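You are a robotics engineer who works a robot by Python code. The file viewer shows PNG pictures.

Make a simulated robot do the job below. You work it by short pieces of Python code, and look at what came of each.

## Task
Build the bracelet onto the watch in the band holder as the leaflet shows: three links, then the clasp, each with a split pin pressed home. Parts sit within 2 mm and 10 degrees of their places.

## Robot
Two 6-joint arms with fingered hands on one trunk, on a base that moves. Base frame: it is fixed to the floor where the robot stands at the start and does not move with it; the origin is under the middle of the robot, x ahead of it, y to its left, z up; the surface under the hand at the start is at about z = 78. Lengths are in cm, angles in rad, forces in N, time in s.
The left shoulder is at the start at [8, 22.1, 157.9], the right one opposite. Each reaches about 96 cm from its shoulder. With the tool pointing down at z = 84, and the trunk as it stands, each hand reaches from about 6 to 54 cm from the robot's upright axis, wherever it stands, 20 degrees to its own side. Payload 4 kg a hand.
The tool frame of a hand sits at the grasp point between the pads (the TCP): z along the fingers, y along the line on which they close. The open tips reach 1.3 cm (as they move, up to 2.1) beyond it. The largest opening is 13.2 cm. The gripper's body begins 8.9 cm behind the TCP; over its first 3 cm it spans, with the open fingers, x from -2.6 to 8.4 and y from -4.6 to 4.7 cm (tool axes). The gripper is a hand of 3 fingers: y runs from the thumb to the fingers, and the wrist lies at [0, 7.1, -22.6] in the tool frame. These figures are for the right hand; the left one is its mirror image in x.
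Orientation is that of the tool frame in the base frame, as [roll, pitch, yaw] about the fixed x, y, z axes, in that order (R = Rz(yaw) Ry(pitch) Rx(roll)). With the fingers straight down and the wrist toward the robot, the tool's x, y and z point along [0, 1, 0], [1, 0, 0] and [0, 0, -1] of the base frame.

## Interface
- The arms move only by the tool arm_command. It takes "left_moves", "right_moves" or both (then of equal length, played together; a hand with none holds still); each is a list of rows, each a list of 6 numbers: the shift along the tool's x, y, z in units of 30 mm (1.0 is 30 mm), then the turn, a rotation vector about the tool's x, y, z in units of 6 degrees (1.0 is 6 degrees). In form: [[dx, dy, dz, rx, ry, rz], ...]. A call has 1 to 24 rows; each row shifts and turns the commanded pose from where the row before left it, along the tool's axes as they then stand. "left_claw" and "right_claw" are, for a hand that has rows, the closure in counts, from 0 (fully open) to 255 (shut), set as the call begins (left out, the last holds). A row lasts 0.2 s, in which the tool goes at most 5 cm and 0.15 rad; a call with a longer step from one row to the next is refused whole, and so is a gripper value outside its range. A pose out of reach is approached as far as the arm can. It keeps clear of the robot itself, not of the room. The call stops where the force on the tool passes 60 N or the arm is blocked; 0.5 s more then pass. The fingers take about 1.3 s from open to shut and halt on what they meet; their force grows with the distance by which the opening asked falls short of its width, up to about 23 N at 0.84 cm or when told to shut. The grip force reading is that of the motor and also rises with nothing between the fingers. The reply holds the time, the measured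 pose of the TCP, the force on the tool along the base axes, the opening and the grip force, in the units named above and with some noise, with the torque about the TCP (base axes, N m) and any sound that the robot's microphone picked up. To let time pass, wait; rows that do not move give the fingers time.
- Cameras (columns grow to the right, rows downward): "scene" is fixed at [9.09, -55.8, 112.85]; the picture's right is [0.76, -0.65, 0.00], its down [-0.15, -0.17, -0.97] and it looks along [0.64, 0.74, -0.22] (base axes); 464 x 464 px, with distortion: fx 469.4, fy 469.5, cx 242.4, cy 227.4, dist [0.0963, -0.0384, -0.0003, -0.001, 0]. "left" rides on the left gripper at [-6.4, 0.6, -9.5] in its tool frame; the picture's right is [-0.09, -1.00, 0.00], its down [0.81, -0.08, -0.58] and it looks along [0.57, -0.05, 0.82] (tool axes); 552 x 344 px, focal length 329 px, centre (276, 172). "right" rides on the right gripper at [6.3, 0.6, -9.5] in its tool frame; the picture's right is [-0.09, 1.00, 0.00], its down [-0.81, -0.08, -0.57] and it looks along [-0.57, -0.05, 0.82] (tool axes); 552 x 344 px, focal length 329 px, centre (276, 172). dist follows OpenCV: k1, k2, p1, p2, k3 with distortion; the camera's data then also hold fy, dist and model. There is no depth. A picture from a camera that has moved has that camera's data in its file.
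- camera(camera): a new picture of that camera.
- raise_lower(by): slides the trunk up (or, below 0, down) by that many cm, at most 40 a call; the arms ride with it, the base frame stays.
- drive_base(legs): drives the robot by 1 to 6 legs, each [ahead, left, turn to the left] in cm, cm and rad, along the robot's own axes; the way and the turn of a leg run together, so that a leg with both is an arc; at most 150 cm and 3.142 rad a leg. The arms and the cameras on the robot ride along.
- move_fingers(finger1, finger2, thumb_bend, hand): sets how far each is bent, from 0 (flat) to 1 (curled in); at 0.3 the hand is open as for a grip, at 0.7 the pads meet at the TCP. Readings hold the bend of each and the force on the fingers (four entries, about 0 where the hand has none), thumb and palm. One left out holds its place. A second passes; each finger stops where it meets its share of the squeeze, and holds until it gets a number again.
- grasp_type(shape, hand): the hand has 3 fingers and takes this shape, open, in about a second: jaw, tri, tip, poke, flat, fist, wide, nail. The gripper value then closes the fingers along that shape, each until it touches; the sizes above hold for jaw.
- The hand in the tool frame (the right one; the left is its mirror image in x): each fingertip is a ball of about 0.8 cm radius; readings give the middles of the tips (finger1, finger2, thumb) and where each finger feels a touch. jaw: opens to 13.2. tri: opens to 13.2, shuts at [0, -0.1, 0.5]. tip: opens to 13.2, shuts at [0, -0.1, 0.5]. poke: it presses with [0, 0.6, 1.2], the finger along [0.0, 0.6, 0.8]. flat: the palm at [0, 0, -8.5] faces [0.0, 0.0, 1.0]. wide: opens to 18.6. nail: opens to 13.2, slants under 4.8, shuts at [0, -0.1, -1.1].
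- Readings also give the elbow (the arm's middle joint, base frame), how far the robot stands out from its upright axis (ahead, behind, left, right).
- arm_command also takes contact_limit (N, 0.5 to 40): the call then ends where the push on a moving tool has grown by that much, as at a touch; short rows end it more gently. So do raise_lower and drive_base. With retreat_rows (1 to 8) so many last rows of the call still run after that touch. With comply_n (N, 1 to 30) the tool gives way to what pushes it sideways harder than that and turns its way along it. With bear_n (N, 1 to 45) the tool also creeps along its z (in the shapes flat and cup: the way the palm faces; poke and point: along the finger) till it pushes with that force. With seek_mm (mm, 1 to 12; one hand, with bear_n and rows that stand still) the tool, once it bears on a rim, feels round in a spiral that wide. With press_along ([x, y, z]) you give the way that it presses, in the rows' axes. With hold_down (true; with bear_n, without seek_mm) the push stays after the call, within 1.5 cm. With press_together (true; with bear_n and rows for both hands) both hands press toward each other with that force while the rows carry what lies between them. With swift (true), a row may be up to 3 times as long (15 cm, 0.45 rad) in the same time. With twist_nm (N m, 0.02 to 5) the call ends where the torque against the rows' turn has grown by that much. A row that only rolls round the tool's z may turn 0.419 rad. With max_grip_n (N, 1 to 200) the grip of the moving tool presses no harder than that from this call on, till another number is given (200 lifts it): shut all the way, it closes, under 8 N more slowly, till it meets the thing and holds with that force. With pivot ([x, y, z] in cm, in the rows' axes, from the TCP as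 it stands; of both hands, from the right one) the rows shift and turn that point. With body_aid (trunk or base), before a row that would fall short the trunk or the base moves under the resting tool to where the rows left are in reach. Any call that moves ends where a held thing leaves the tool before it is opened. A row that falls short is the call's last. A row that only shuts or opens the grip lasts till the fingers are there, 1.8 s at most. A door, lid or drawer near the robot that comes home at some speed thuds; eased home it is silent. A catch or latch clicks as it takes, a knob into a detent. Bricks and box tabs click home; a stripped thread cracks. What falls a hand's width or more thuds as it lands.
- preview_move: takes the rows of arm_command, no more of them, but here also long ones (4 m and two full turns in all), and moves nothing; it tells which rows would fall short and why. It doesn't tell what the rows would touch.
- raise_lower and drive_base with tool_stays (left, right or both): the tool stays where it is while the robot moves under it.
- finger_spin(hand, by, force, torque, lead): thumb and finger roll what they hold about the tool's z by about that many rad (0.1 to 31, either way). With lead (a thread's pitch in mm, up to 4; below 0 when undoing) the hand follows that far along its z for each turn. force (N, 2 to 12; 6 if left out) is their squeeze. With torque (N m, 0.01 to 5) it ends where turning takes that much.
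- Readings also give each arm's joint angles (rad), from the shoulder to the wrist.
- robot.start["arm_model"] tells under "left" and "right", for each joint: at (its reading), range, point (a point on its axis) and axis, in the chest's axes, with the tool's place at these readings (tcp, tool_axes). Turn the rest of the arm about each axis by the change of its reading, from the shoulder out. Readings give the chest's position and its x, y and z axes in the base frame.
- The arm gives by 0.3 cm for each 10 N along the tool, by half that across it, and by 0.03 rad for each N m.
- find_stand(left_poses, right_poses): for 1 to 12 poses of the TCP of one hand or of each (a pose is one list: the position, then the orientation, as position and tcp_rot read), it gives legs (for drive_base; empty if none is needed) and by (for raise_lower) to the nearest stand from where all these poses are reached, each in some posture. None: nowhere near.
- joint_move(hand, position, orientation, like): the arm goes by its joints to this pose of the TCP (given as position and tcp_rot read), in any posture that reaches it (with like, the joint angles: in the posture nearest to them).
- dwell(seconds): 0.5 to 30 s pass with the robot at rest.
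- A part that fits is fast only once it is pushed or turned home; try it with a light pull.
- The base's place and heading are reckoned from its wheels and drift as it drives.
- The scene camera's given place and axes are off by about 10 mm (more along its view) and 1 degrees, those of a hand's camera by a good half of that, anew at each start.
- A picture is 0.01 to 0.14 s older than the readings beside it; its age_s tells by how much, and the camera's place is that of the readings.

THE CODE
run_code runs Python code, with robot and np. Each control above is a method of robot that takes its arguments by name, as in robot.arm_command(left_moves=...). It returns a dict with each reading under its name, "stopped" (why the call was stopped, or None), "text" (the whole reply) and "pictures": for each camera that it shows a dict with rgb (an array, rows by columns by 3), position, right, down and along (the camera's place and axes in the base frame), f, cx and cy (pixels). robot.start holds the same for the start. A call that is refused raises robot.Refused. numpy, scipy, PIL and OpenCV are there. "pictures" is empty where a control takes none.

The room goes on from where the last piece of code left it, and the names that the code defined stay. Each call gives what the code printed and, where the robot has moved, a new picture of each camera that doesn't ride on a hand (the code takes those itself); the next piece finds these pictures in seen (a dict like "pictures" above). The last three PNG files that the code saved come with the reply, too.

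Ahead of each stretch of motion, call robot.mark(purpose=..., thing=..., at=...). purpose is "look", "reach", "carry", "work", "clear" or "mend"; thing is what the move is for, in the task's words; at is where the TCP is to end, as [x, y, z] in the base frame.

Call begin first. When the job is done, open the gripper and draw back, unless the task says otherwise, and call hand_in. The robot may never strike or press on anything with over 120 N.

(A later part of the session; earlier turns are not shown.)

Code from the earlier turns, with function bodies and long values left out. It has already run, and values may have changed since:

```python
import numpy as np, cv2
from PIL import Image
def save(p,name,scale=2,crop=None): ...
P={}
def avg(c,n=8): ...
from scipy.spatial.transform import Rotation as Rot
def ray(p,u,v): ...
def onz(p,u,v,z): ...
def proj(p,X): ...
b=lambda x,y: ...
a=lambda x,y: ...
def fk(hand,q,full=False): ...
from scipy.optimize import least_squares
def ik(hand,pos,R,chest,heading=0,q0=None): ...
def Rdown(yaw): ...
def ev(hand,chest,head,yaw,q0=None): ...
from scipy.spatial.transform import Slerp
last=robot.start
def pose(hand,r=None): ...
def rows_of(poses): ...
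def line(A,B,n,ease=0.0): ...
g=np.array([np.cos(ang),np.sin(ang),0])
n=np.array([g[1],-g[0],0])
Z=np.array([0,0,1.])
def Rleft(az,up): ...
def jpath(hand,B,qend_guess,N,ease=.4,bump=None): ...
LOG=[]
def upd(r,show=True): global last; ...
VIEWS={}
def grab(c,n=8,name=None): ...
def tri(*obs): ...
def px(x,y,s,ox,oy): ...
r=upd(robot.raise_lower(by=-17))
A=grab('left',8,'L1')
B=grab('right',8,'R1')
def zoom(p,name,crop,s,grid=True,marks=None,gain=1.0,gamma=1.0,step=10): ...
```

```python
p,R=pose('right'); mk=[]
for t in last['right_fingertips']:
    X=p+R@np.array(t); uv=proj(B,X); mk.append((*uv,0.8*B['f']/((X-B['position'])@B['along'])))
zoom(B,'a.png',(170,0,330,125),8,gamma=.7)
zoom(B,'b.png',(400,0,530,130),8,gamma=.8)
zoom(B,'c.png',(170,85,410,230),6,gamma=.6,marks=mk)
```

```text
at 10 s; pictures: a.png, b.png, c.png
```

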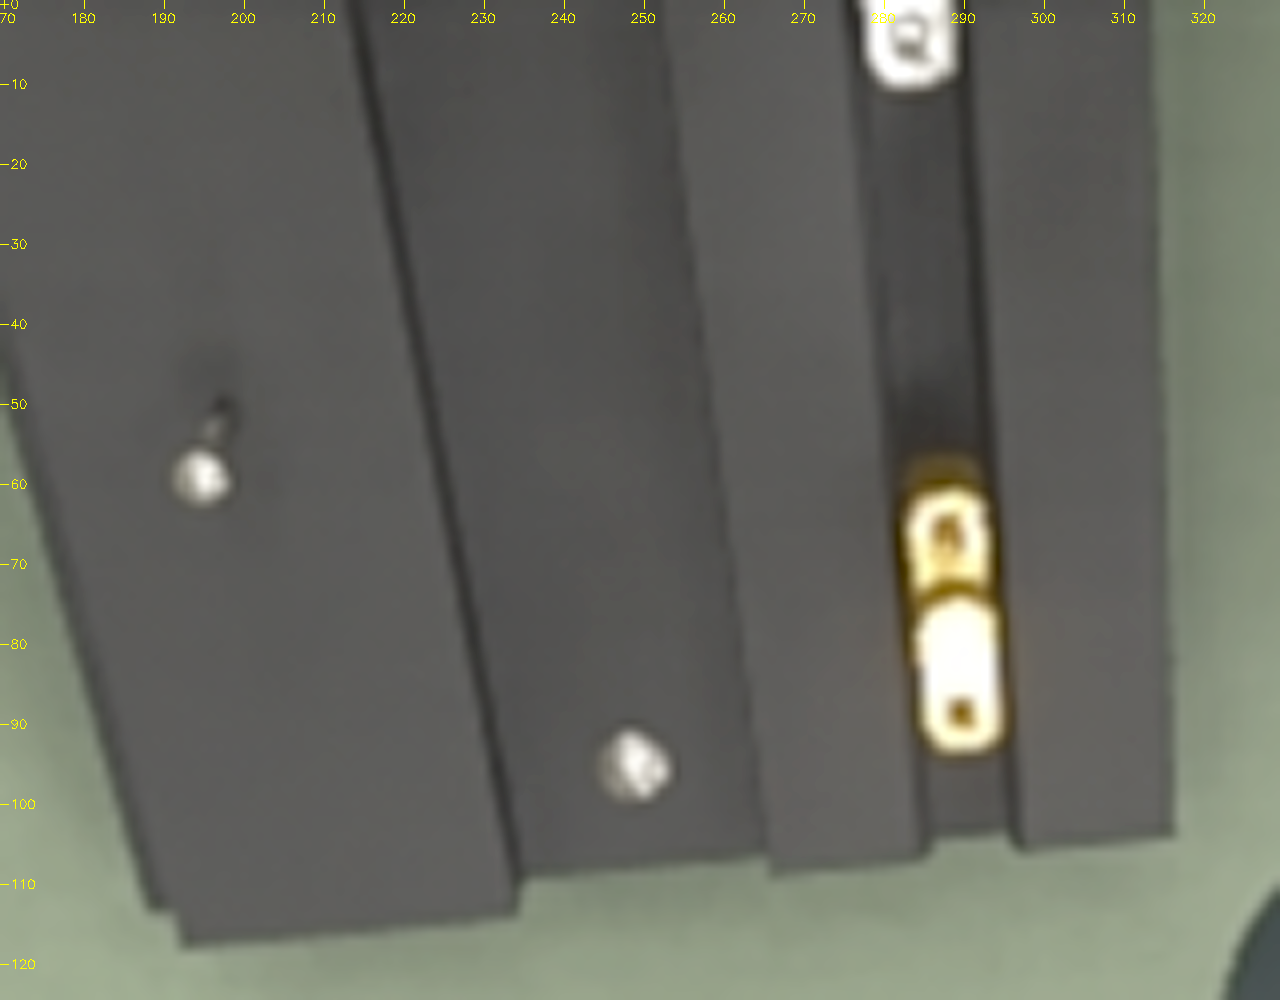

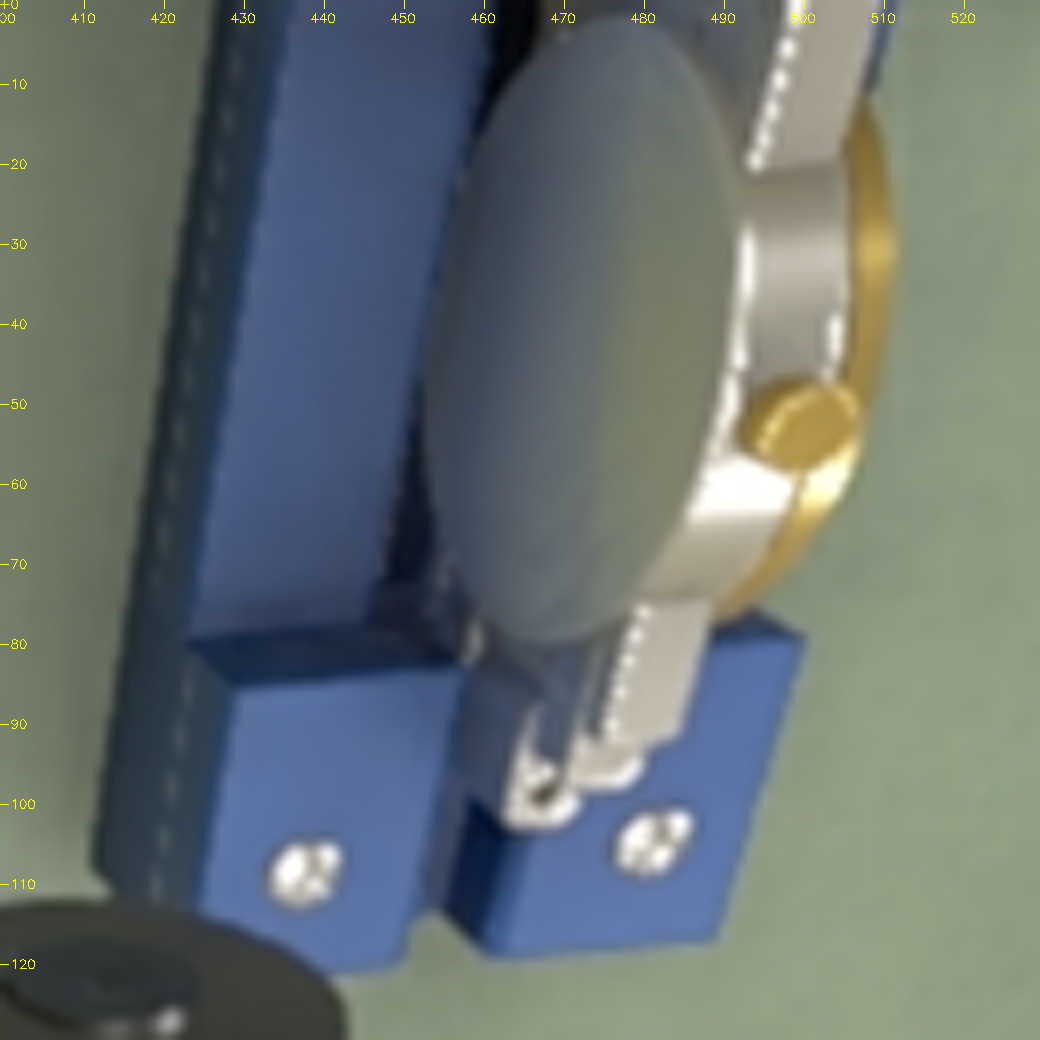

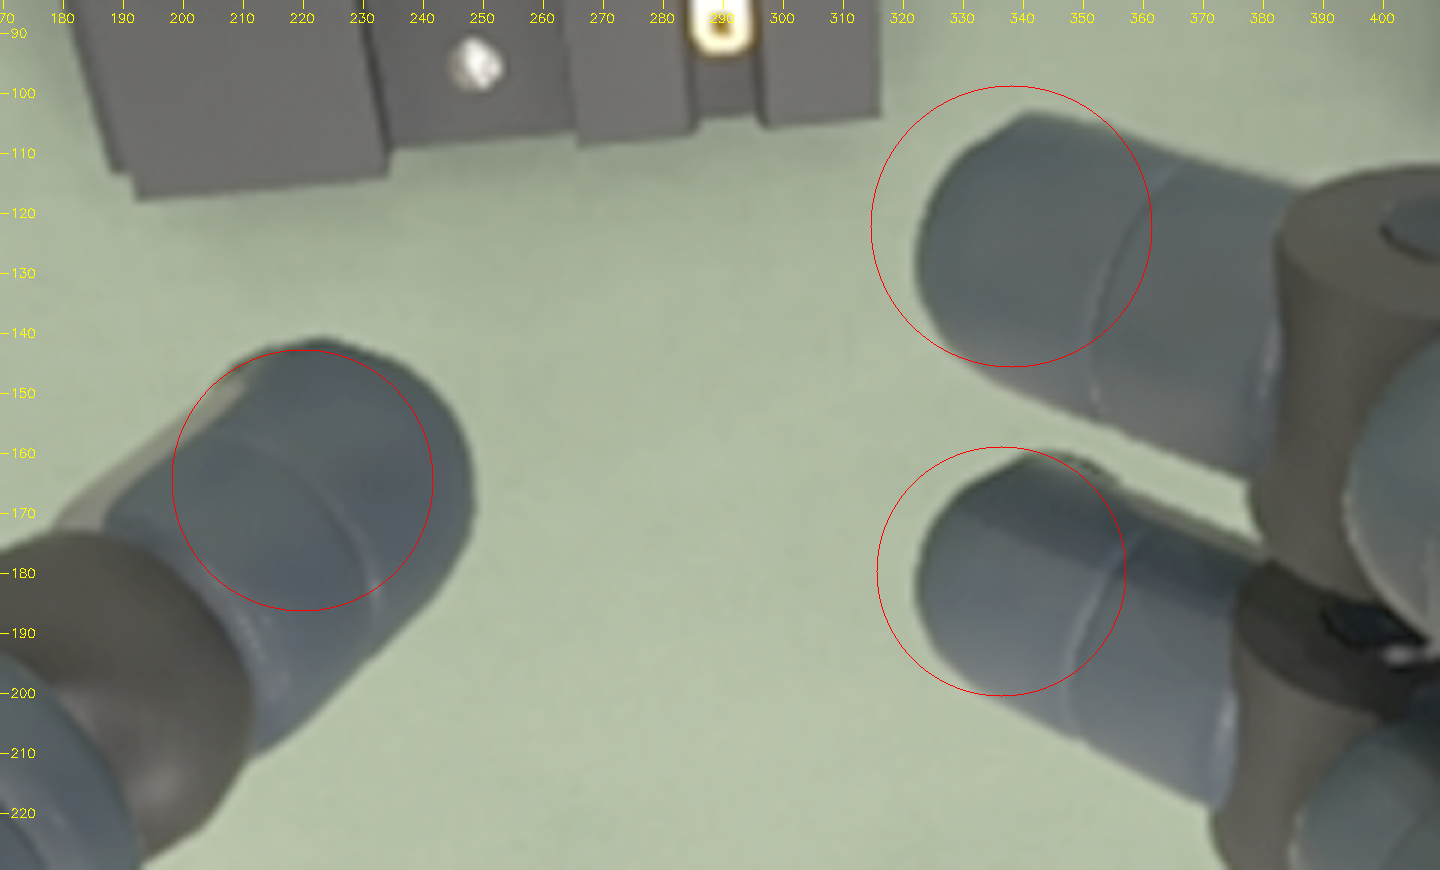

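```python
def camR(p): 
    M=np.array([p['right'],p['down'],p['along']]).T; u,s,v=np.linalg.svd(M); return u@v
for hand,lst in [('right',[(P['right'],robot.start),(VIEWS['R0'],LOG[1]),(VIEWS['R1'],LOG[2])]),('left',[(P['left'],robot.start),(VIEWS['L0'],LOG[1]),(VIEWS['L1'],LOG[2])])]:
    for p,r in lst:
        t,R=pose(hand,r); print(hand,(R.T@(p['position']-t)).round(3),(R.T@camR(p)).T.round(4).ravel())
print(last['text'])
```

```text
right [ 6.38   0.597 -9.392] [-9.300e-02  9.957e-01 -7.000e-04 -8.140e-01 -7.640e-02 -5.758e-01
 -5.734e-01 -5.290e-02  8.176e-01]
right [ 6.282  0.506 -9.59 ] [-0.0919  0.9958  0.     -0.8144 -0.0751 -0.5755 -0.573  -0.0529  0.8178]
right [ 6.439  0.486 -9.58 ] [-0.0927  0.9957  0.0016 -0.814  -0.0749 -0.576  -0.5734 -0.0547  0.8174]
left [-6.251  0.617 -9.561] [-0.0913 -0.9958  0.0015  0.814  -0.0755 -0.5759  0.5736 -0.0513  0.8175]
left [-6.334  0.784 -9.428] [-0.0928 -0.9957 -0.0012  0.8158 -0.0754 -0.5734  0.5709 -0.0542  0.8192]
left [-6.416  0.696 -9.508] [-0.0925 -0.9957 -0.0015  0.8144 -0.0748 -0.5754  0.5729 -0.0544  0.8179]
clock: 10.0
left_position: [46.61, 0.38, 84.44]
left_tcp_rot: [0.011, 1.433, -0.438]
left_ft_force: [0.6, 0.4, 0.2]
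left_wrist_torque: [0.01, -0.01, 0.02]
left_width: 13.22
left_grip_force: 0.0
left_shape: jaw
left_bend: [0.3, 0.3, 0.3]
left_finger forces: [0.0, 0.1, 0.0, 0.0, 0.0, 0.0]
left_fingertips: [[-1.16, 7.42, 0.5], [1.17, 7.43, 0.48], [0.01, -7.52, 0.38]]
left_joint angles: [-0.258, -0.209, 0.0, 1.189, 2.079, -1.096, -0.846]
left_elbow: [4.01, 23.12, 103.21]
right_position: [65.72, -2.78, 91.27]
right_tcp_rot: [-3.141, 0.0, -2.022]
right_ft_force: [0.2, 0.1, 0.1]
right_wrist_torque: [0.01, 0.0, 0.0]
right_width: 2.59
right_grip_force: 0.1
right_shape: tip
right_bend: [0.62, 0.62, 0.62]
right_finger forces: [0.1, 0.0, 0.1, 0.0, 0.0, 0.1]
right_fingertips: [[1.22, 2.1, 0.52], [-1.21, 2.07, 0.52], [-0.03, -2.19, 0.39]]
right_joint angles: [-0.412, 0.51, 0.0, 1.286, -0.527, -1.33, -2.274]
right_elbow: [27.71, -13.26, 110.14]
trunk travel left (down, up): [-66.2, 17.8]
robot x, y, heading: [0.22, -0.27, -0.002]
stands out: [72.0, 29.0, 30.9, 31.5]
chest position: [0.29, 0.02, 140.99]
chest axes: [[1.0, 0.0, -0.002], [0.0, 1.0, -0.0004], [0.002, 0.0004, 1.0]]
at 10 s; pictures: none, as the robot has not moved
```

```python
for a_,b_ in [('R0','R1'),('L0','L1')]:
    print(VIEWS[b_]['position']-VIEWS[a_]['position'],Rot.from_matrix(camR(VIEWS[b_])@camR(VIEWS[a_]).T).as_rotvec())
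zoom(VIEWS['L0'],'a.png',(130,155,410,344),5,gamma=.7)
zoom(VIEWS['R0'],'b.png',(200,0,420,70),7,gamma=.7)
zoom(VIEWS['L1'],'c.png',(95,60,455,230),4,gamma=.7,step=20)
```

```text
[ -0.07  -0.11 -17.  ] [-0.00024576 -0.00170132 -0.00083376]
[ -0.14   0.03 -16.82] [ 0.00138324  0.00198287 -0.00047093]
at 10 s; pictures: a.png, b.png, c.png
```

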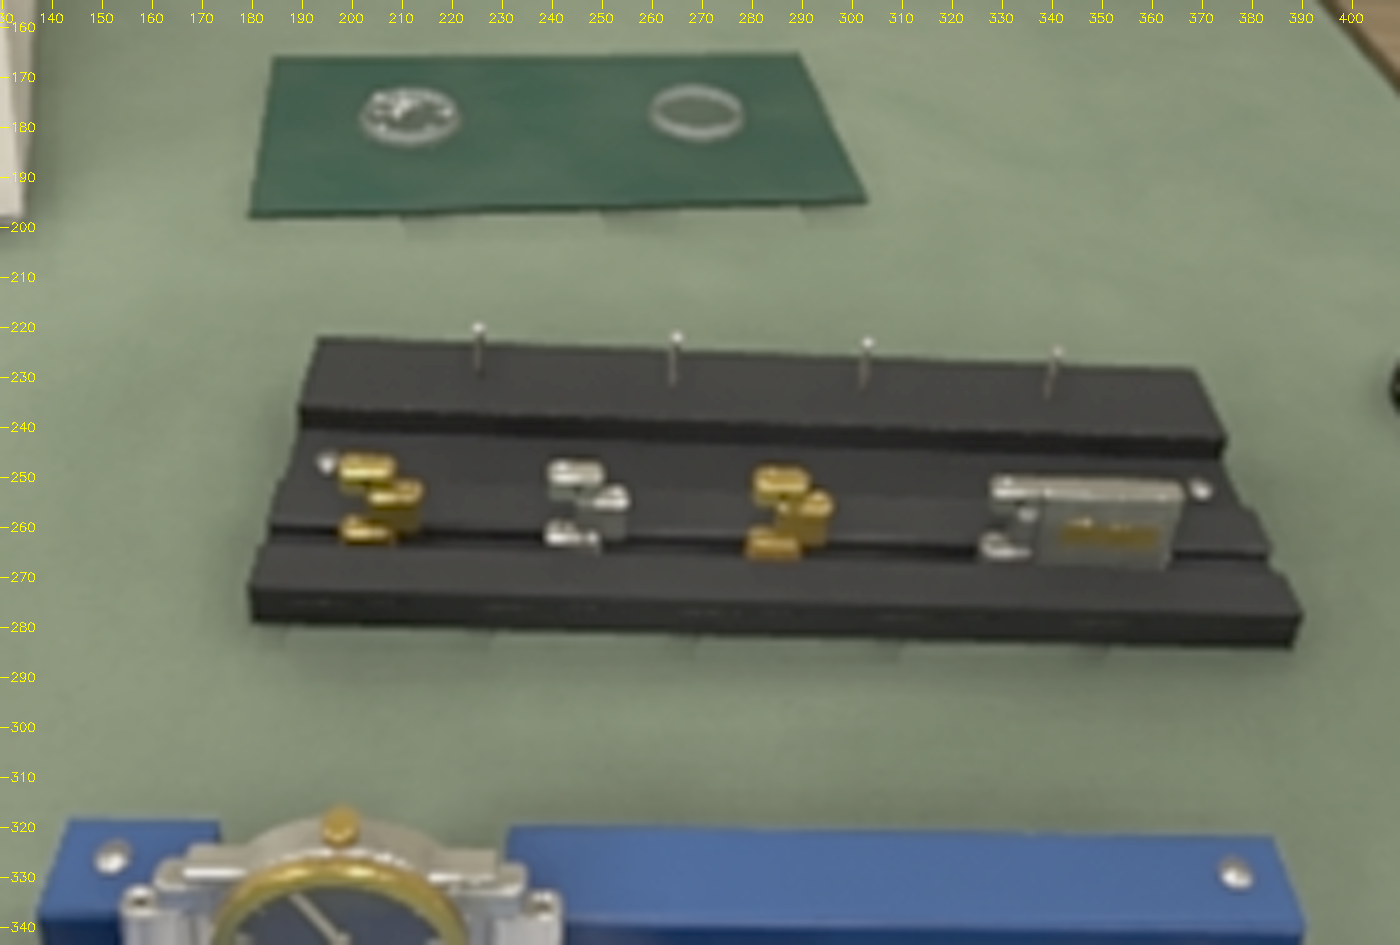

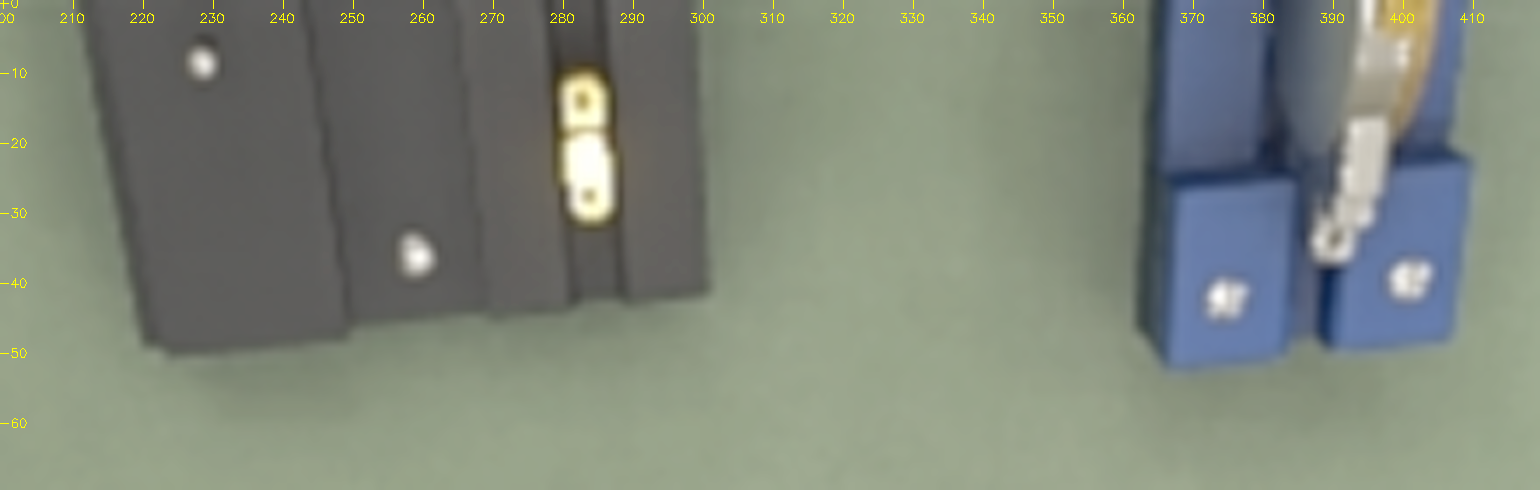

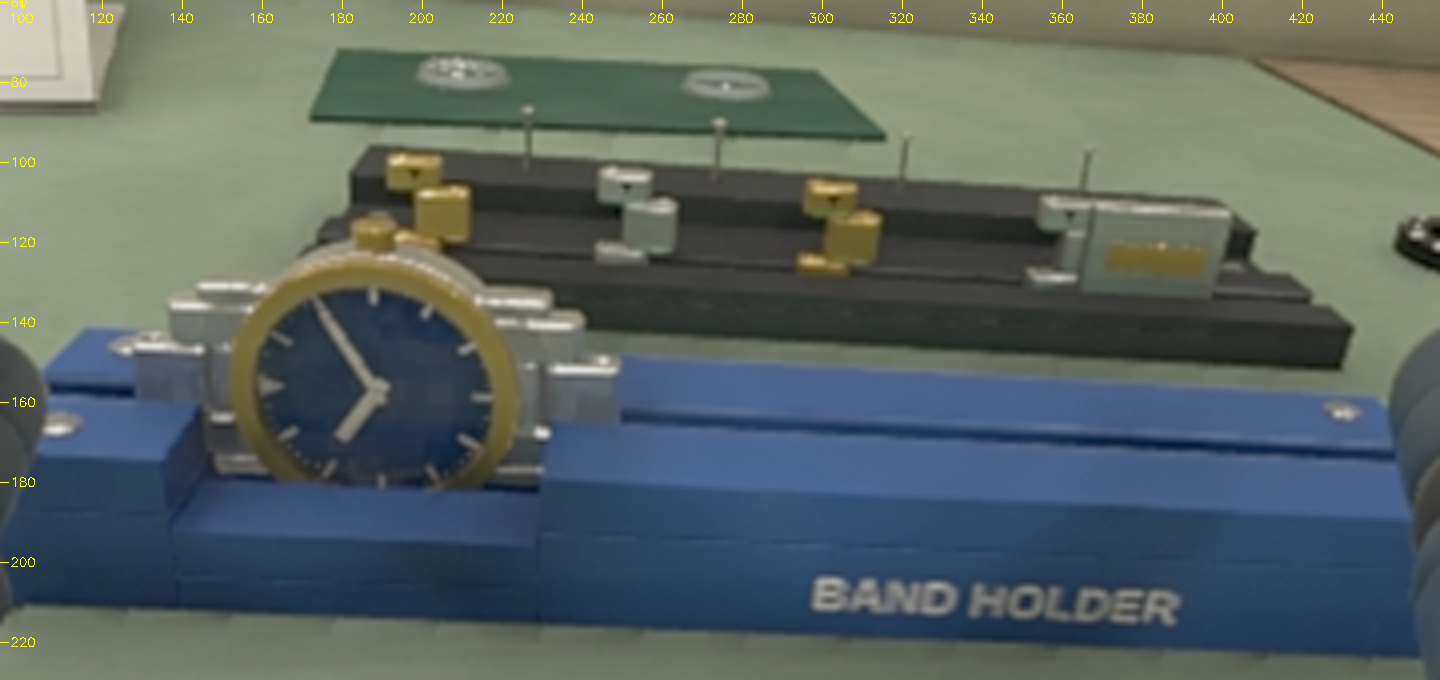

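```python
NOM={}
def _nom(hand,lst):
    ts=[];Rs=[]
    for p,r in lst:
        t,R=pose(hand,r); ts.append(R.T@(p['position']-t)); Rs.append(R.T@camR(p))
    return np.mean(ts,0),Rot.from_matrix(Rs).mean().as_matrix()
NOM['right']=(np.array([6.34,0.57,-9.51]),_nom('right',[(P['right'],robot.start),(VIEWS['R0'],LOG[1]),(VIEWS['R1'],LOG[2])])[1])
NOM['left']=(np.array([-6.35,0.62,-9.51]),_nom('left',[(P['left'],robot.start),(VIEWS['L0'],LOG[1]),(VIEWS['L1'],LOG[2])])[1])
def toolpose(p,r):
    hand=p['cam']; t,R=pose(hand,r); Rc=camR(p)@NOM[hand][1].T
    Rm=Rot.from_matrix([R,Rc]).mean().as_matrix(); tc=p['position']-Rm@NOM[hand][0]
    return (t+tc)/2,Rm
for k,i in [('L0',1),('R0',1),('L1',2),('R1',2)]: VIEWS[k]['tool']=toolpose(VIEWS[k],LOG[i])
OBS=[]
def add(view,crop,d,sig=.4):
    for k,(x,y) in d.items(): OBS.append((view,k,np.array(px(x,y,crop[2],crop[0],crop[1])),sig))
add('L0',(130,155,5),dict(matFL=(273,58),matFR=(799,53),matNL=(248,216),matNR=(868,203),p1=(478,329),p2=(676,338),p3=(867,344),p4=(1057,352),p1b=(479,374),p2b=(672,383),p3b=(862,387),
 tsL=(327,462),trBR=(1292,648),trTR=(1302,612),trTL=(248,585),lbL=(318,338),lbR=(1196,370),lfL=(299,408),lfR=(1227,437),hsBL=(112,857),hsBR=(1236,873),hBL=(70,819),hnB=(219,821),crown=(340,822),wL=(141,903),wR=(544,907)))
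add('L1',(95,60,4),dict(matFL=(339,49),matFR=(817,70),matNL=(310,120),matNR=(886,138),hsBR=(1342,410),hsFL=(62,423),hBL=(86,328),hnF=(165,461)))
add('L1',(170,75,10),dict(p1=(568,125),p2=(1048,156),p1b=(567,272),p2b=(1040,300),lbL=(174,214),lfL=(126,283)))
add('L1',(285,80,9),dict(p3=(329,123),p4=(740,156),p3b=(317,245),trBR=(1306,652),trTR=(1336,558),lbR=(1030,270),lfR=(1118,342)))
add('L1',(180,105,12),dict(crown=(102,135),wR=(787,549)))
add('R0',(200,0,7),dict(p1=(202,62),tsL=(416,255),L1c=(589,195),L1t=(582,100),lbL=(164,357),lfL=(349,338),trTL=(710,293),hsBL=(1226,299),hsFL=(1410,280),hBL=(1168,370),hFL=(1452,340),hnB=(1171,181),hnF=(1471,158),wL=(1335,238)))
add('R0',(0,0,2),dict(matNL=(335,168),matFL=(176,206)),.7)
add('R1',(170,0,8),dict(p1=(202,477),p1b=(222,405),tsL=(634,765),L1c=(962,713),L1t=(947,532),lbL=(180,948),lfL=(519,914),trTL=(1175,835)))
add('R1',(400,0,8),dict(hsBL=(305,874),hsFL=(653,843),hFL=(718,938),hnB=(236,688),hnF=(804,638),crown=(808,421),wL=(543,793)))
add('R1',(0,0,2.5),dict(matNL=(280,398)),.7)
add('L0',(130,155,5),dict(L1c=(352,462),L1t=(410,487)),.7)
add('L1',(170,75,10),dict(L1c=(245,244),L1t=(398,325)),.7)
TIPS=[('right',np.array(t),np.array(px(x,y,6,170,85)),1.2) for t,(x,y) in zip([[1.2,2.09,.52],[-1.2,2.09,.52],[0,-2.18,.39]],[(1050,255),(1037,585),(340,480)])]
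ZG=[['matFL','matFR','matNL','matNR'],['p1','p2','p3','p4'],['lbL','lbR','lfL','lfR','p1b','p2b','p3b'],['trTL','trTR'],['hsBL','hsBR','hsFL'],['hBL','hFL','hnB','hnF'],['wL','wR']]
F_,CX,CY=328.8,276.,172.
def campose(hand,T,m):
    t0,R0=NOM[hand]; Rm=R0@Rot.from_rotvec(m[3:]).as_matrix()
    return T[0]+T[1]@(t0+m[:3]),T[1]@Rm
def pj(C,X):
    c=(np.asarray(X)-C[0])@C[1]; return np.stack([CX+F_*c[...,0]/c[...,2],CY+F_*c[...,1]/c[...,2]],-1)
PT={};MNT={'left':np.zeros(6),'right':np.zeros(6)};VT={}
def BA(verbose=True):
    vs=sorted({o[0] for o in OBS}); ks=sorted({o[1] for o in OBS})
    for k in ks:
        if k not in PT:
            ob=[(VIEWS[v],uv) for v,kk,uv,s in OBS if kk==k]
            PT[k]=tri(*ob)[0] if len(ob)>1 else onz(ob[0][0],*ob[0][1],82)
    x0=np.r_[MNT['left'],MNT['right'],np.zeros(6*len(vs)),np.ravel([PT[k] for k in ks])]
    def un(x):
        M={'left':x[:6],'right':x[6:12]}; D=x[12:12+6*len(vs)].reshape(-1,6); X=dict(zip(ks,x[12+6*len(vs):].reshape(-1,3)))
        T={v:(VIEWS[v]['tool'][0]+d[:3],Rot.from_rotvec(d[3:]).as_matrix()@VIEWS[v]['tool'][1]) for v,d in zip(vs,D)}
        return M,D,X,T
    def f(x):
        M,D,X,T=un(x); C={v:campose(VIEWS[v]['cam'],T[v],M[VIEWS[v]['cam']]) for v in vs}
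        res=[(pj(C[v],X[k])-uv)/s for v,k,uv,s in OBS]
        res+=[(pj(campose(h,(np.zeros(3),np.eye(3)),M[h]),t)-uv)/s for h,t,uv,s in TIPS]
        res+=[(D/np.array([.04]*3+[.0008]*3)).ravel()]+[M[h]/np.array([.35]*3+[.007]*3) for h in M]
        for G in ZG:
            z=np.array([X[k][2] for k in G if k in X]); res.append((z-z.mean())/.015)
        res+=[(X[k]-PT[k])/30 for k in ks]
        return np.concatenate(res)
    s=least_squares(f,x0,loss='soft_l1',f_scale=2,x_scale='jac'); M,D,X,T=un(s.x)
    MNT.update(M); PT.update(X); VT.update(T)
    if verbose:
        cov=np.linalg.inv(s.jac.T@s.jac); sd=np.sqrt(np.diag(cov))
        print('cost',s.cost,len(s.fun)); print(M['left'].round(4),sd[:6].round(4)); print(M['right'].round(4),sd[6:12].round(4))
        for (v,k,uv,sg),e in zip(OBS,s.fun[:2*len(OBS)].reshape(-1,2)):
            if abs(e).max()>2.2: print('  out',v,k,(e*sg).round(1))
        print('tips',s.fun[2*len(OBS):2*len(OBS)+2*len(TIPS)].round(1))
np.set_printoptions(suppress=True,linewidth=160)
BA()
for k,v in PT.items(): print(k,v.round(2),'g %.2f n %.2f'%(v@g,v@n))
```

```text
cost 37.60720024130398 331
[-0.2662 -0.1999 -0.5575 -0.0054  0.005   0.0167] [0.1429 0.1714 0.1329 0.0027 0.0047 0.0031]
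[ 0.1914 -0.3939 -0.0363  0.0008  0.0066 -0.0099] [0.0776 0.0553 0.1069 0.0031 0.0041 0.0044]
  out R0 hnB [0.7 1.1]
tips [ 0.2 -0.9 -0.1  0.1 -0.1  0.8]
L1c [65.81 -1.85 81.4 ] g 26.87 n 60.10
L1t [65.3  -2.95 80.77] g 25.66 n 60.12
crown [55.18  1.25 83.46] g 25.05 n 49.18
hBL [59.32  5.07 80.68] g 30.30 n 51.25
hFL [55.33  6.89 80.68] g 30.21 n 46.87
hnB [58.23  2.66 80.68] g 27.65 n 51.31
hnF [54.28  4.48 80.68] g 27.58 n 46.96
hsBL [58.18  4.51 80.77] g 29.29 n 50.47
hsBR [ 49.79 -13.67  80.77] g 9.27 n 50.79
hsFL [55.66  5.65 80.77] g 29.23 n 47.71
lbL [73.04 -2.89 79.74] g 29.07 n 67.07
lbR [ 62.93 -24.62  79.74] g 5.11 n 67.38
lfL [70.29 -1.67 79.75] g 28.98 n 64.06
lfR [ 60.34 -23.4   79.74] g 5.08 n 64.52
matFL [92.18 -6.23 78.33] g 34.36 n 85.76
matFR [ 86.38 -25.31  78.33] g 14.66 n 88.81
matNL [81.7  -2.96 78.32] g 32.77 n 74.90
matNR [ 75.71 -21.9   78.33] g 13.10 n 77.71
p1 [69.73 -6.22 81.34] g 24.64 n 65.53
p1b [69.85 -6.34 79.74] g 24.58 n 65.69
p2 [ 67.58 -10.75  81.35] g 19.62 n 65.55
p2b [ 67.76 -10.86  79.74] g 19.60 n 65.76
p3 [ 65.53 -15.3   81.35] g 14.64 n 65.68
p3b [ 65.77 -15.53  79.75] g 14.53 n 65.99
p4 [ 63.39 -19.79  81.34] g 9.66 n 65.70
trBR [ 55.09 -21.04  78.25] g 4.93 n 58.77
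trTL [65.06  0.74 79.39] g 28.88 n 58.30
trTR [ 55.08 -20.99  79.38] g 4.98 n 58.73
tsL [68.87 -2.05 78.99] g 28.02 n 62.95
wL [56.56  4.27 81.49] g 28.37 n 49.11
wR [53.79 -1.73 81.5 ] g 21.76 n 49.22
at 10 s; pictures: none, as the robot has not moved
```

```python
ang=np.radians(65.25); g=np.array([np.cos(ang),np.sin(ang),0]); n=np.array([g[1],-g[0],0])
GN=np.array([g,n,Z])
def w2(X): return GN@np.asarray(X)
def fromw(a_): return GN.T@np.asarray(a_,float)
for k in ['L1c','L1t','wL','wR','crown','hsBL','hsFL','hsBR','p1','p2','p3','p4','trTL','trTR']: print(k,w2(PT[k]).round(2))
def Rh(theta,beta=0.0): return Rdown(ang+np.pi)@Rot.from_euler('z',np.radians(theta)).as_matrix()@Rot.from_euler('x',beta).as_matrix()
RLK=Rh(-30,-0.063)
f2=np.array([-1.2,.9,.52]); th=np.array([0,-.99,.40]); print(w2(RLK@(f2-th)))
PL=f2+(th-f2)*1.085/2.24
ch=np.array(last['chest position'])
L1w=w2(PT['L1c']); Ww=w2(PT['wR'])
for nm,w in [('L1',L1w),('L2',L1w-[5,0,0]),('L3',L1w-[10,0,0]),('j1',Ww+[0,0,.6]),('j3',Ww+[-4,0,.6])]:
    for dz in [0,4]:
        p=fromw(w+[-.35,0,-.33+dz])-RLK@PL
        q,e,m=ik('right',p,RLK,ch,0,last['right_joint angles']); print(nm,dz,q.round(2),round(e,2),round(m,2))
zoom(B,'a.png',(270,45,310,110),16,gamma=1.0,step=5)
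```

```text
L1c [25.87 60.54 81.4 ]
L1t [24.66 60.54 80.77]
wL [27.55 49.57 81.49]
wR [20.94 49.57 81.5 ]
crown [24.24 49.59 83.46]
hsBL [28.45 50.94 80.77]
hsFL [28.43 48.18 80.77]
hsBR [ 8.43 50.94 80.77]
p1 [23.55 65.93 81.34]
p2 [18.53 65.87 81.35]
p3 [13.55 65.92 81.35]
p4 [ 8.57 65.85 81.34]
trTL [27.91 58.77 79.39]
trTR [ 4.   58.8  79.38]
[ 0.09232772 -2.2400837  -0.00077069]
L1 0 [-0.34  0.51  0.    1.   -0.19 -0.9  -2.82] 0.0 0.18
L1 4 [-0.34  0.5   0.    1.14 -0.17 -1.03 -2.85] 0.0 0.16
L2 0 [-0.28  0.4   0.    1.18 -0.13 -0.96 -2.92] 0.0 0.09
L2 4 [-0.28  0.39  0.    1.31 -0.12 -1.08 -2.93] 0.0 0.07
L3 0 [-0.2   0.3   0.    1.32 -0.08 -0.99 -3.  ] 0.25 0.0
L3 4 [-0.21  0.3   0.    1.44 -0.09 -1.11 -3.  ] 0.48 0.0
j1 0 [-0.44  0.17  0.    1.52 -0.23 -1.1  -2.75] 0.0 0.25
j1 4 [-0.44  0.18  0.    1.63 -0.21 -1.21 -2.78] 0.0 0.22
j3 0 [-0.38  0.09  0.    1.62 -0.19 -1.11 -2.83] 0.0 0.18
j3 4 [-0.38  0.1   0.    1.73 -0.18 -1.22 -2.85] 0.0 0.15
at 10 s; pictures: a.png
```

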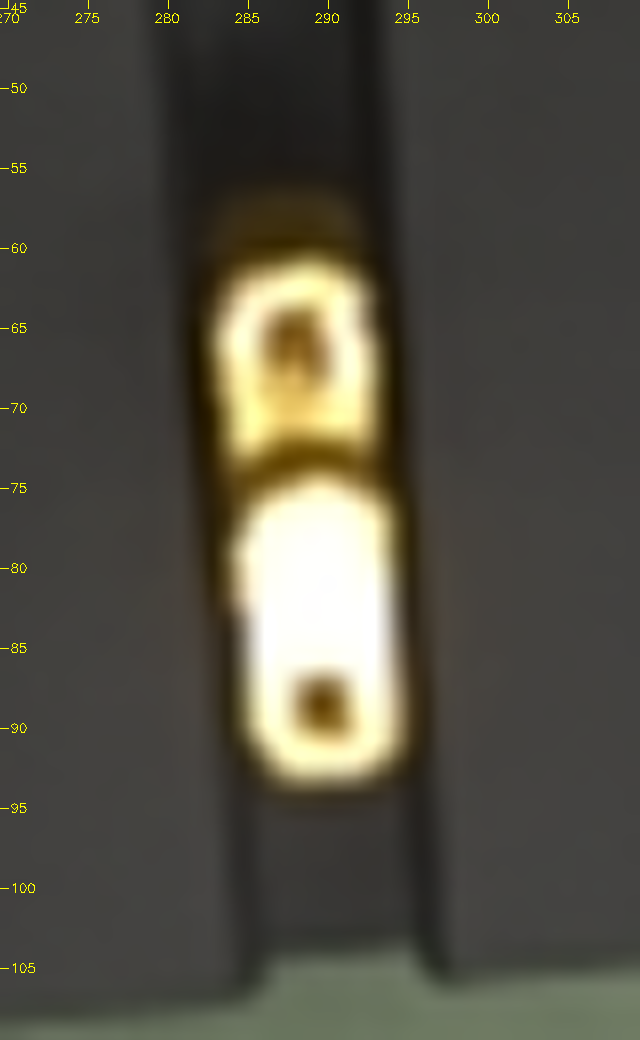

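```python
def curtool(hand='right',p=None):
    p=p or grab(hand,1); return toolpose(p,last)
def spline(A,way,step=2.0,rstep=.1,nmin=3,ease=.6,blend=1.0):
    # way: list of (pos,R); polyline with rounded corners, eased in time
    pts=[A[0]]+[w[0] for w in way]; dense=[pts[0]]
    for i in range(1,len(pts)-1):
        a_,b_,c_=pts[i-1],pts[i],pts[i+1]; r=min(blend,np.linalg.norm(b_-a_)*.5,np.linalg.norm(c_-b_)*.5)
        s0=b_+(a_-b_)/np.linalg.norm(a_-b_)*r; s1=b_+(c_-b_)/np.linalg.norm(c_-b_)*r
        dense+=[(1-t)**2*s0+2*t*(1-t)*b_+t*t*s1 for t in np.linspace(0,1,9)]
    dense.append(pts[-1]); dense=np.array(dense); L=np.r_[0,np.cumsum(np.linalg.norm(np.diff(dense,axis=0),axis=1)+1e-9)]
    Lw=np.r_[0,np.cumsum(np.linalg.norm(np.diff(pts,axis=0),axis=1)+1e-9)]; Lw=Lw/Lw[-1]
    sl=Slerp(Lw,Rot.from_matrix([A[1]]+[w[1] for w in way]))
    angs=Rot.from_matrix(A[1].T@way[-1][1]).magnitude()
    N=int(min(24,max(nmin,np.ceil(L[-1]/step),np.ceil(angs/rstep))))
    while True:
        s=np.linspace(0,1,N+1); s=np.clip((1-ease)*s+ease*(3*s*s-2*s**3),0,1)
        out=[(np.array([np.interp(t*L[-1],L,dense[:,k]) for k in range(3)]),sl(t).as_matrix()) for t in s]
        rr=np.array(rows_of(out))
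        if (np.linalg.norm(rr[:,3:],axis=1).max()*.10472<.145 and np.linalg.norm(rr[:,:3],axis=1).max()*3<4.8) or N>=24: return out
        N+=1
def go(way,A=None,step=2.0,nmin=3,blend=1.0,ease=.6,pad=0,**kw):
    A=A or curtool(); rows=rows_of(spline(A,way,step=step,nmin=nmin,blend=blend,ease=ease))+[[0.]*6]*pad
    r=upd(robot.arm_command(right_moves=rows,**kw))
    extra=[l for l in r['text'].split('\n') if not l.startswith(('left','right_','right j','clock','trunk','robot x','stands','chest'))]
    if extra: print(extra)
    return r
def look(name,nl=8,nr=8):
    global A,B
    A=grab('left',nl,'L'+name); B=grab('right',nr,'R'+name)
    A['tool']=toolpose(A,last); B['tool']=toolpose(B,last); B['read']=LOG[-1]
    print('tool',w2(B['tool'][0]).round(2),'tips',last['right_fingertips'])
def CL(): return campose('left',VT['L1'],MNT['left'])
def CR(p=None): 
    p=p or B; return campose('right',p['tool'],MNT['right'])
grip1=fromw(w2(PT['L1c'])+[-.35,0,-.33])-RLK@PL
robot.mark(purpose='reach',thing='first gold link',at=[float(x) for x in grip1])
go([(grip1+Z*2.3,RLK)],step=1.2,right_claw=225)
look('2')
tp=[B['tool'][0]+B['tool'][1]@np.array(t) for t in last['right_fingertips']]
zoom(A,'a.png',(150,30,290,140),9,gamma=.7,marks=[(*pj(CL(),X),r_*F_/((X-CL()[0])@CL()[1][:,2])) for X,r_ in zip(tp,(.8,.8,.88))]+[pj(CL(),PT[k]) for k in PT])
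zoom(B,'b.png',(0,0,552,344),2.5,step=50,gamma=.8,marks=[pj(CR(),PT[k]) for k in PT])
```

```text
t 11.8 stop None R [65.69, -2.8, 83.86] [3.083, -0.003, -1.481] F [0.5, -0.6, 0.1] w 1.59 grip 0.1
tool [25.02 60.85 83.85] tips [[1.18, 1.55, 0.43], [-1.15, 1.58, 0.51], [0.05, -1.64, 0.34]]
at 12 s; pictures: scene, a.png, b.png
```

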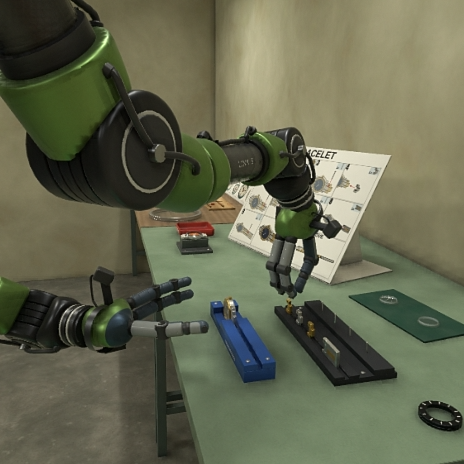

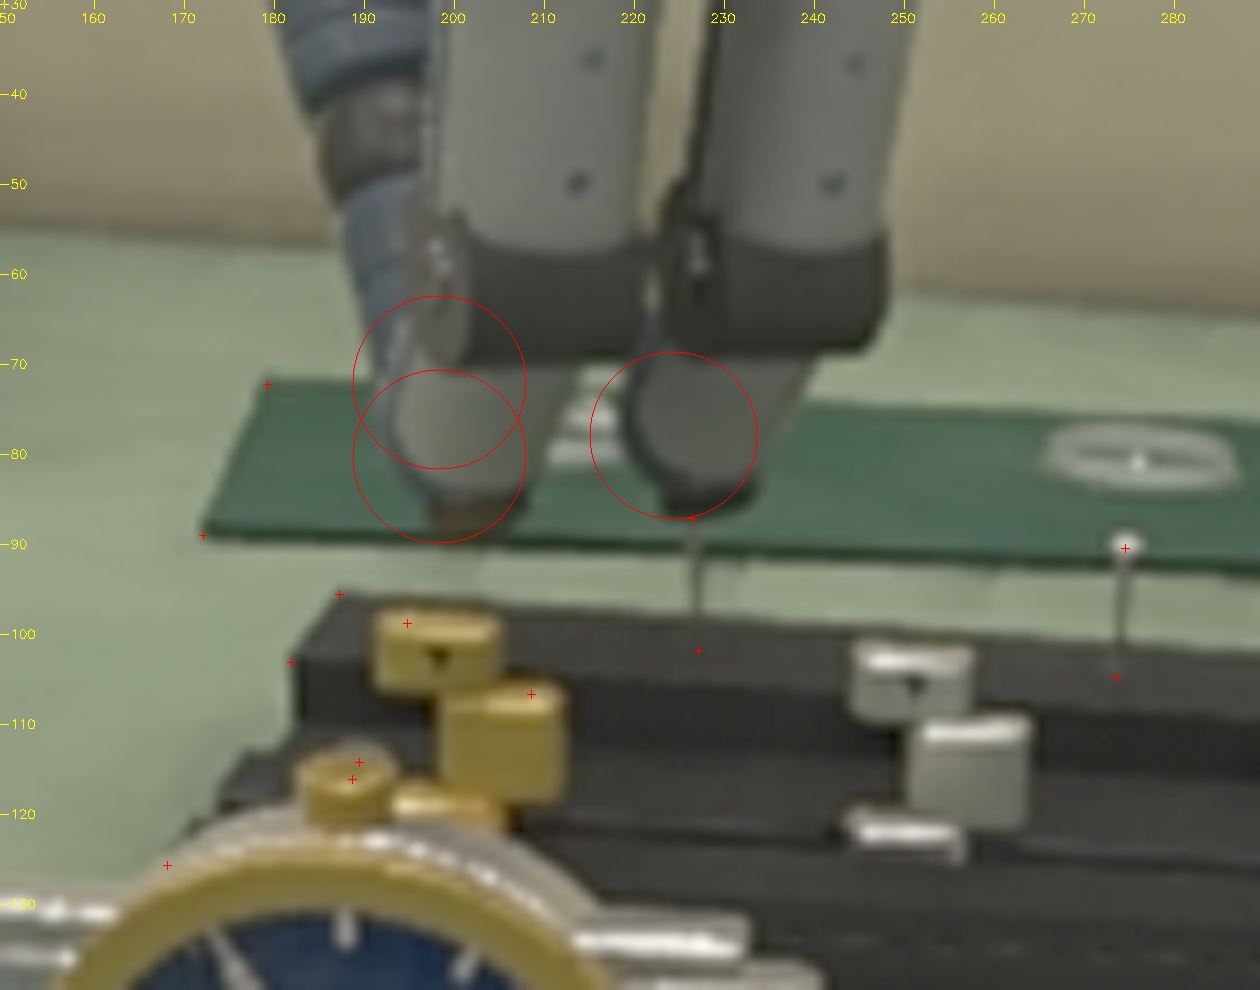

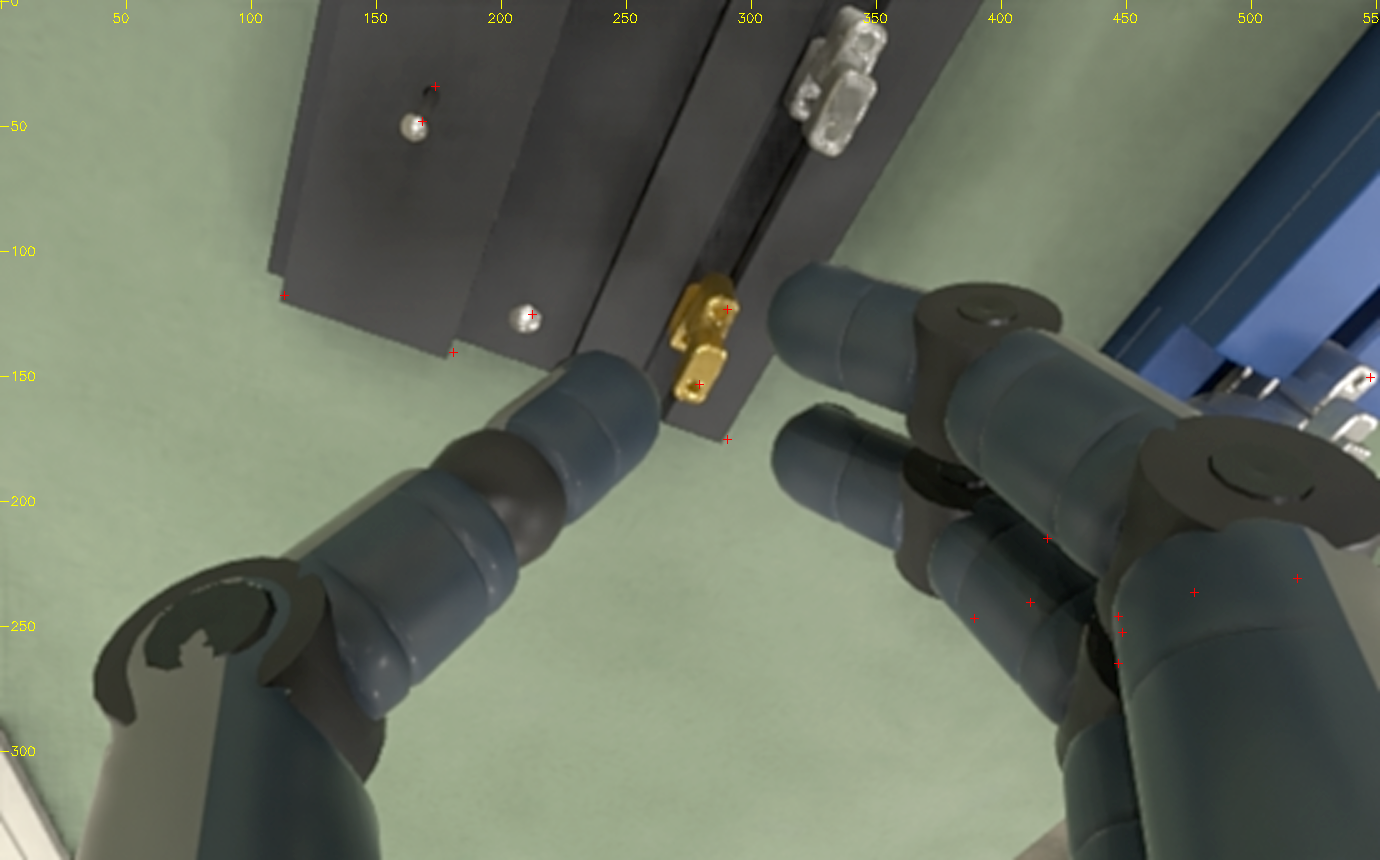

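```python
zoom(B,'a.png',(100,20,310,185),6,gamma=.7)
zoom(B,'b.png',(255,0,365,170),7,gamma=.8)
zoom(B,'c.png',(440,110,552,190),10,gamma=.8)
```

```text
at 12 s; pictures: a.png, b.png, c.png
```

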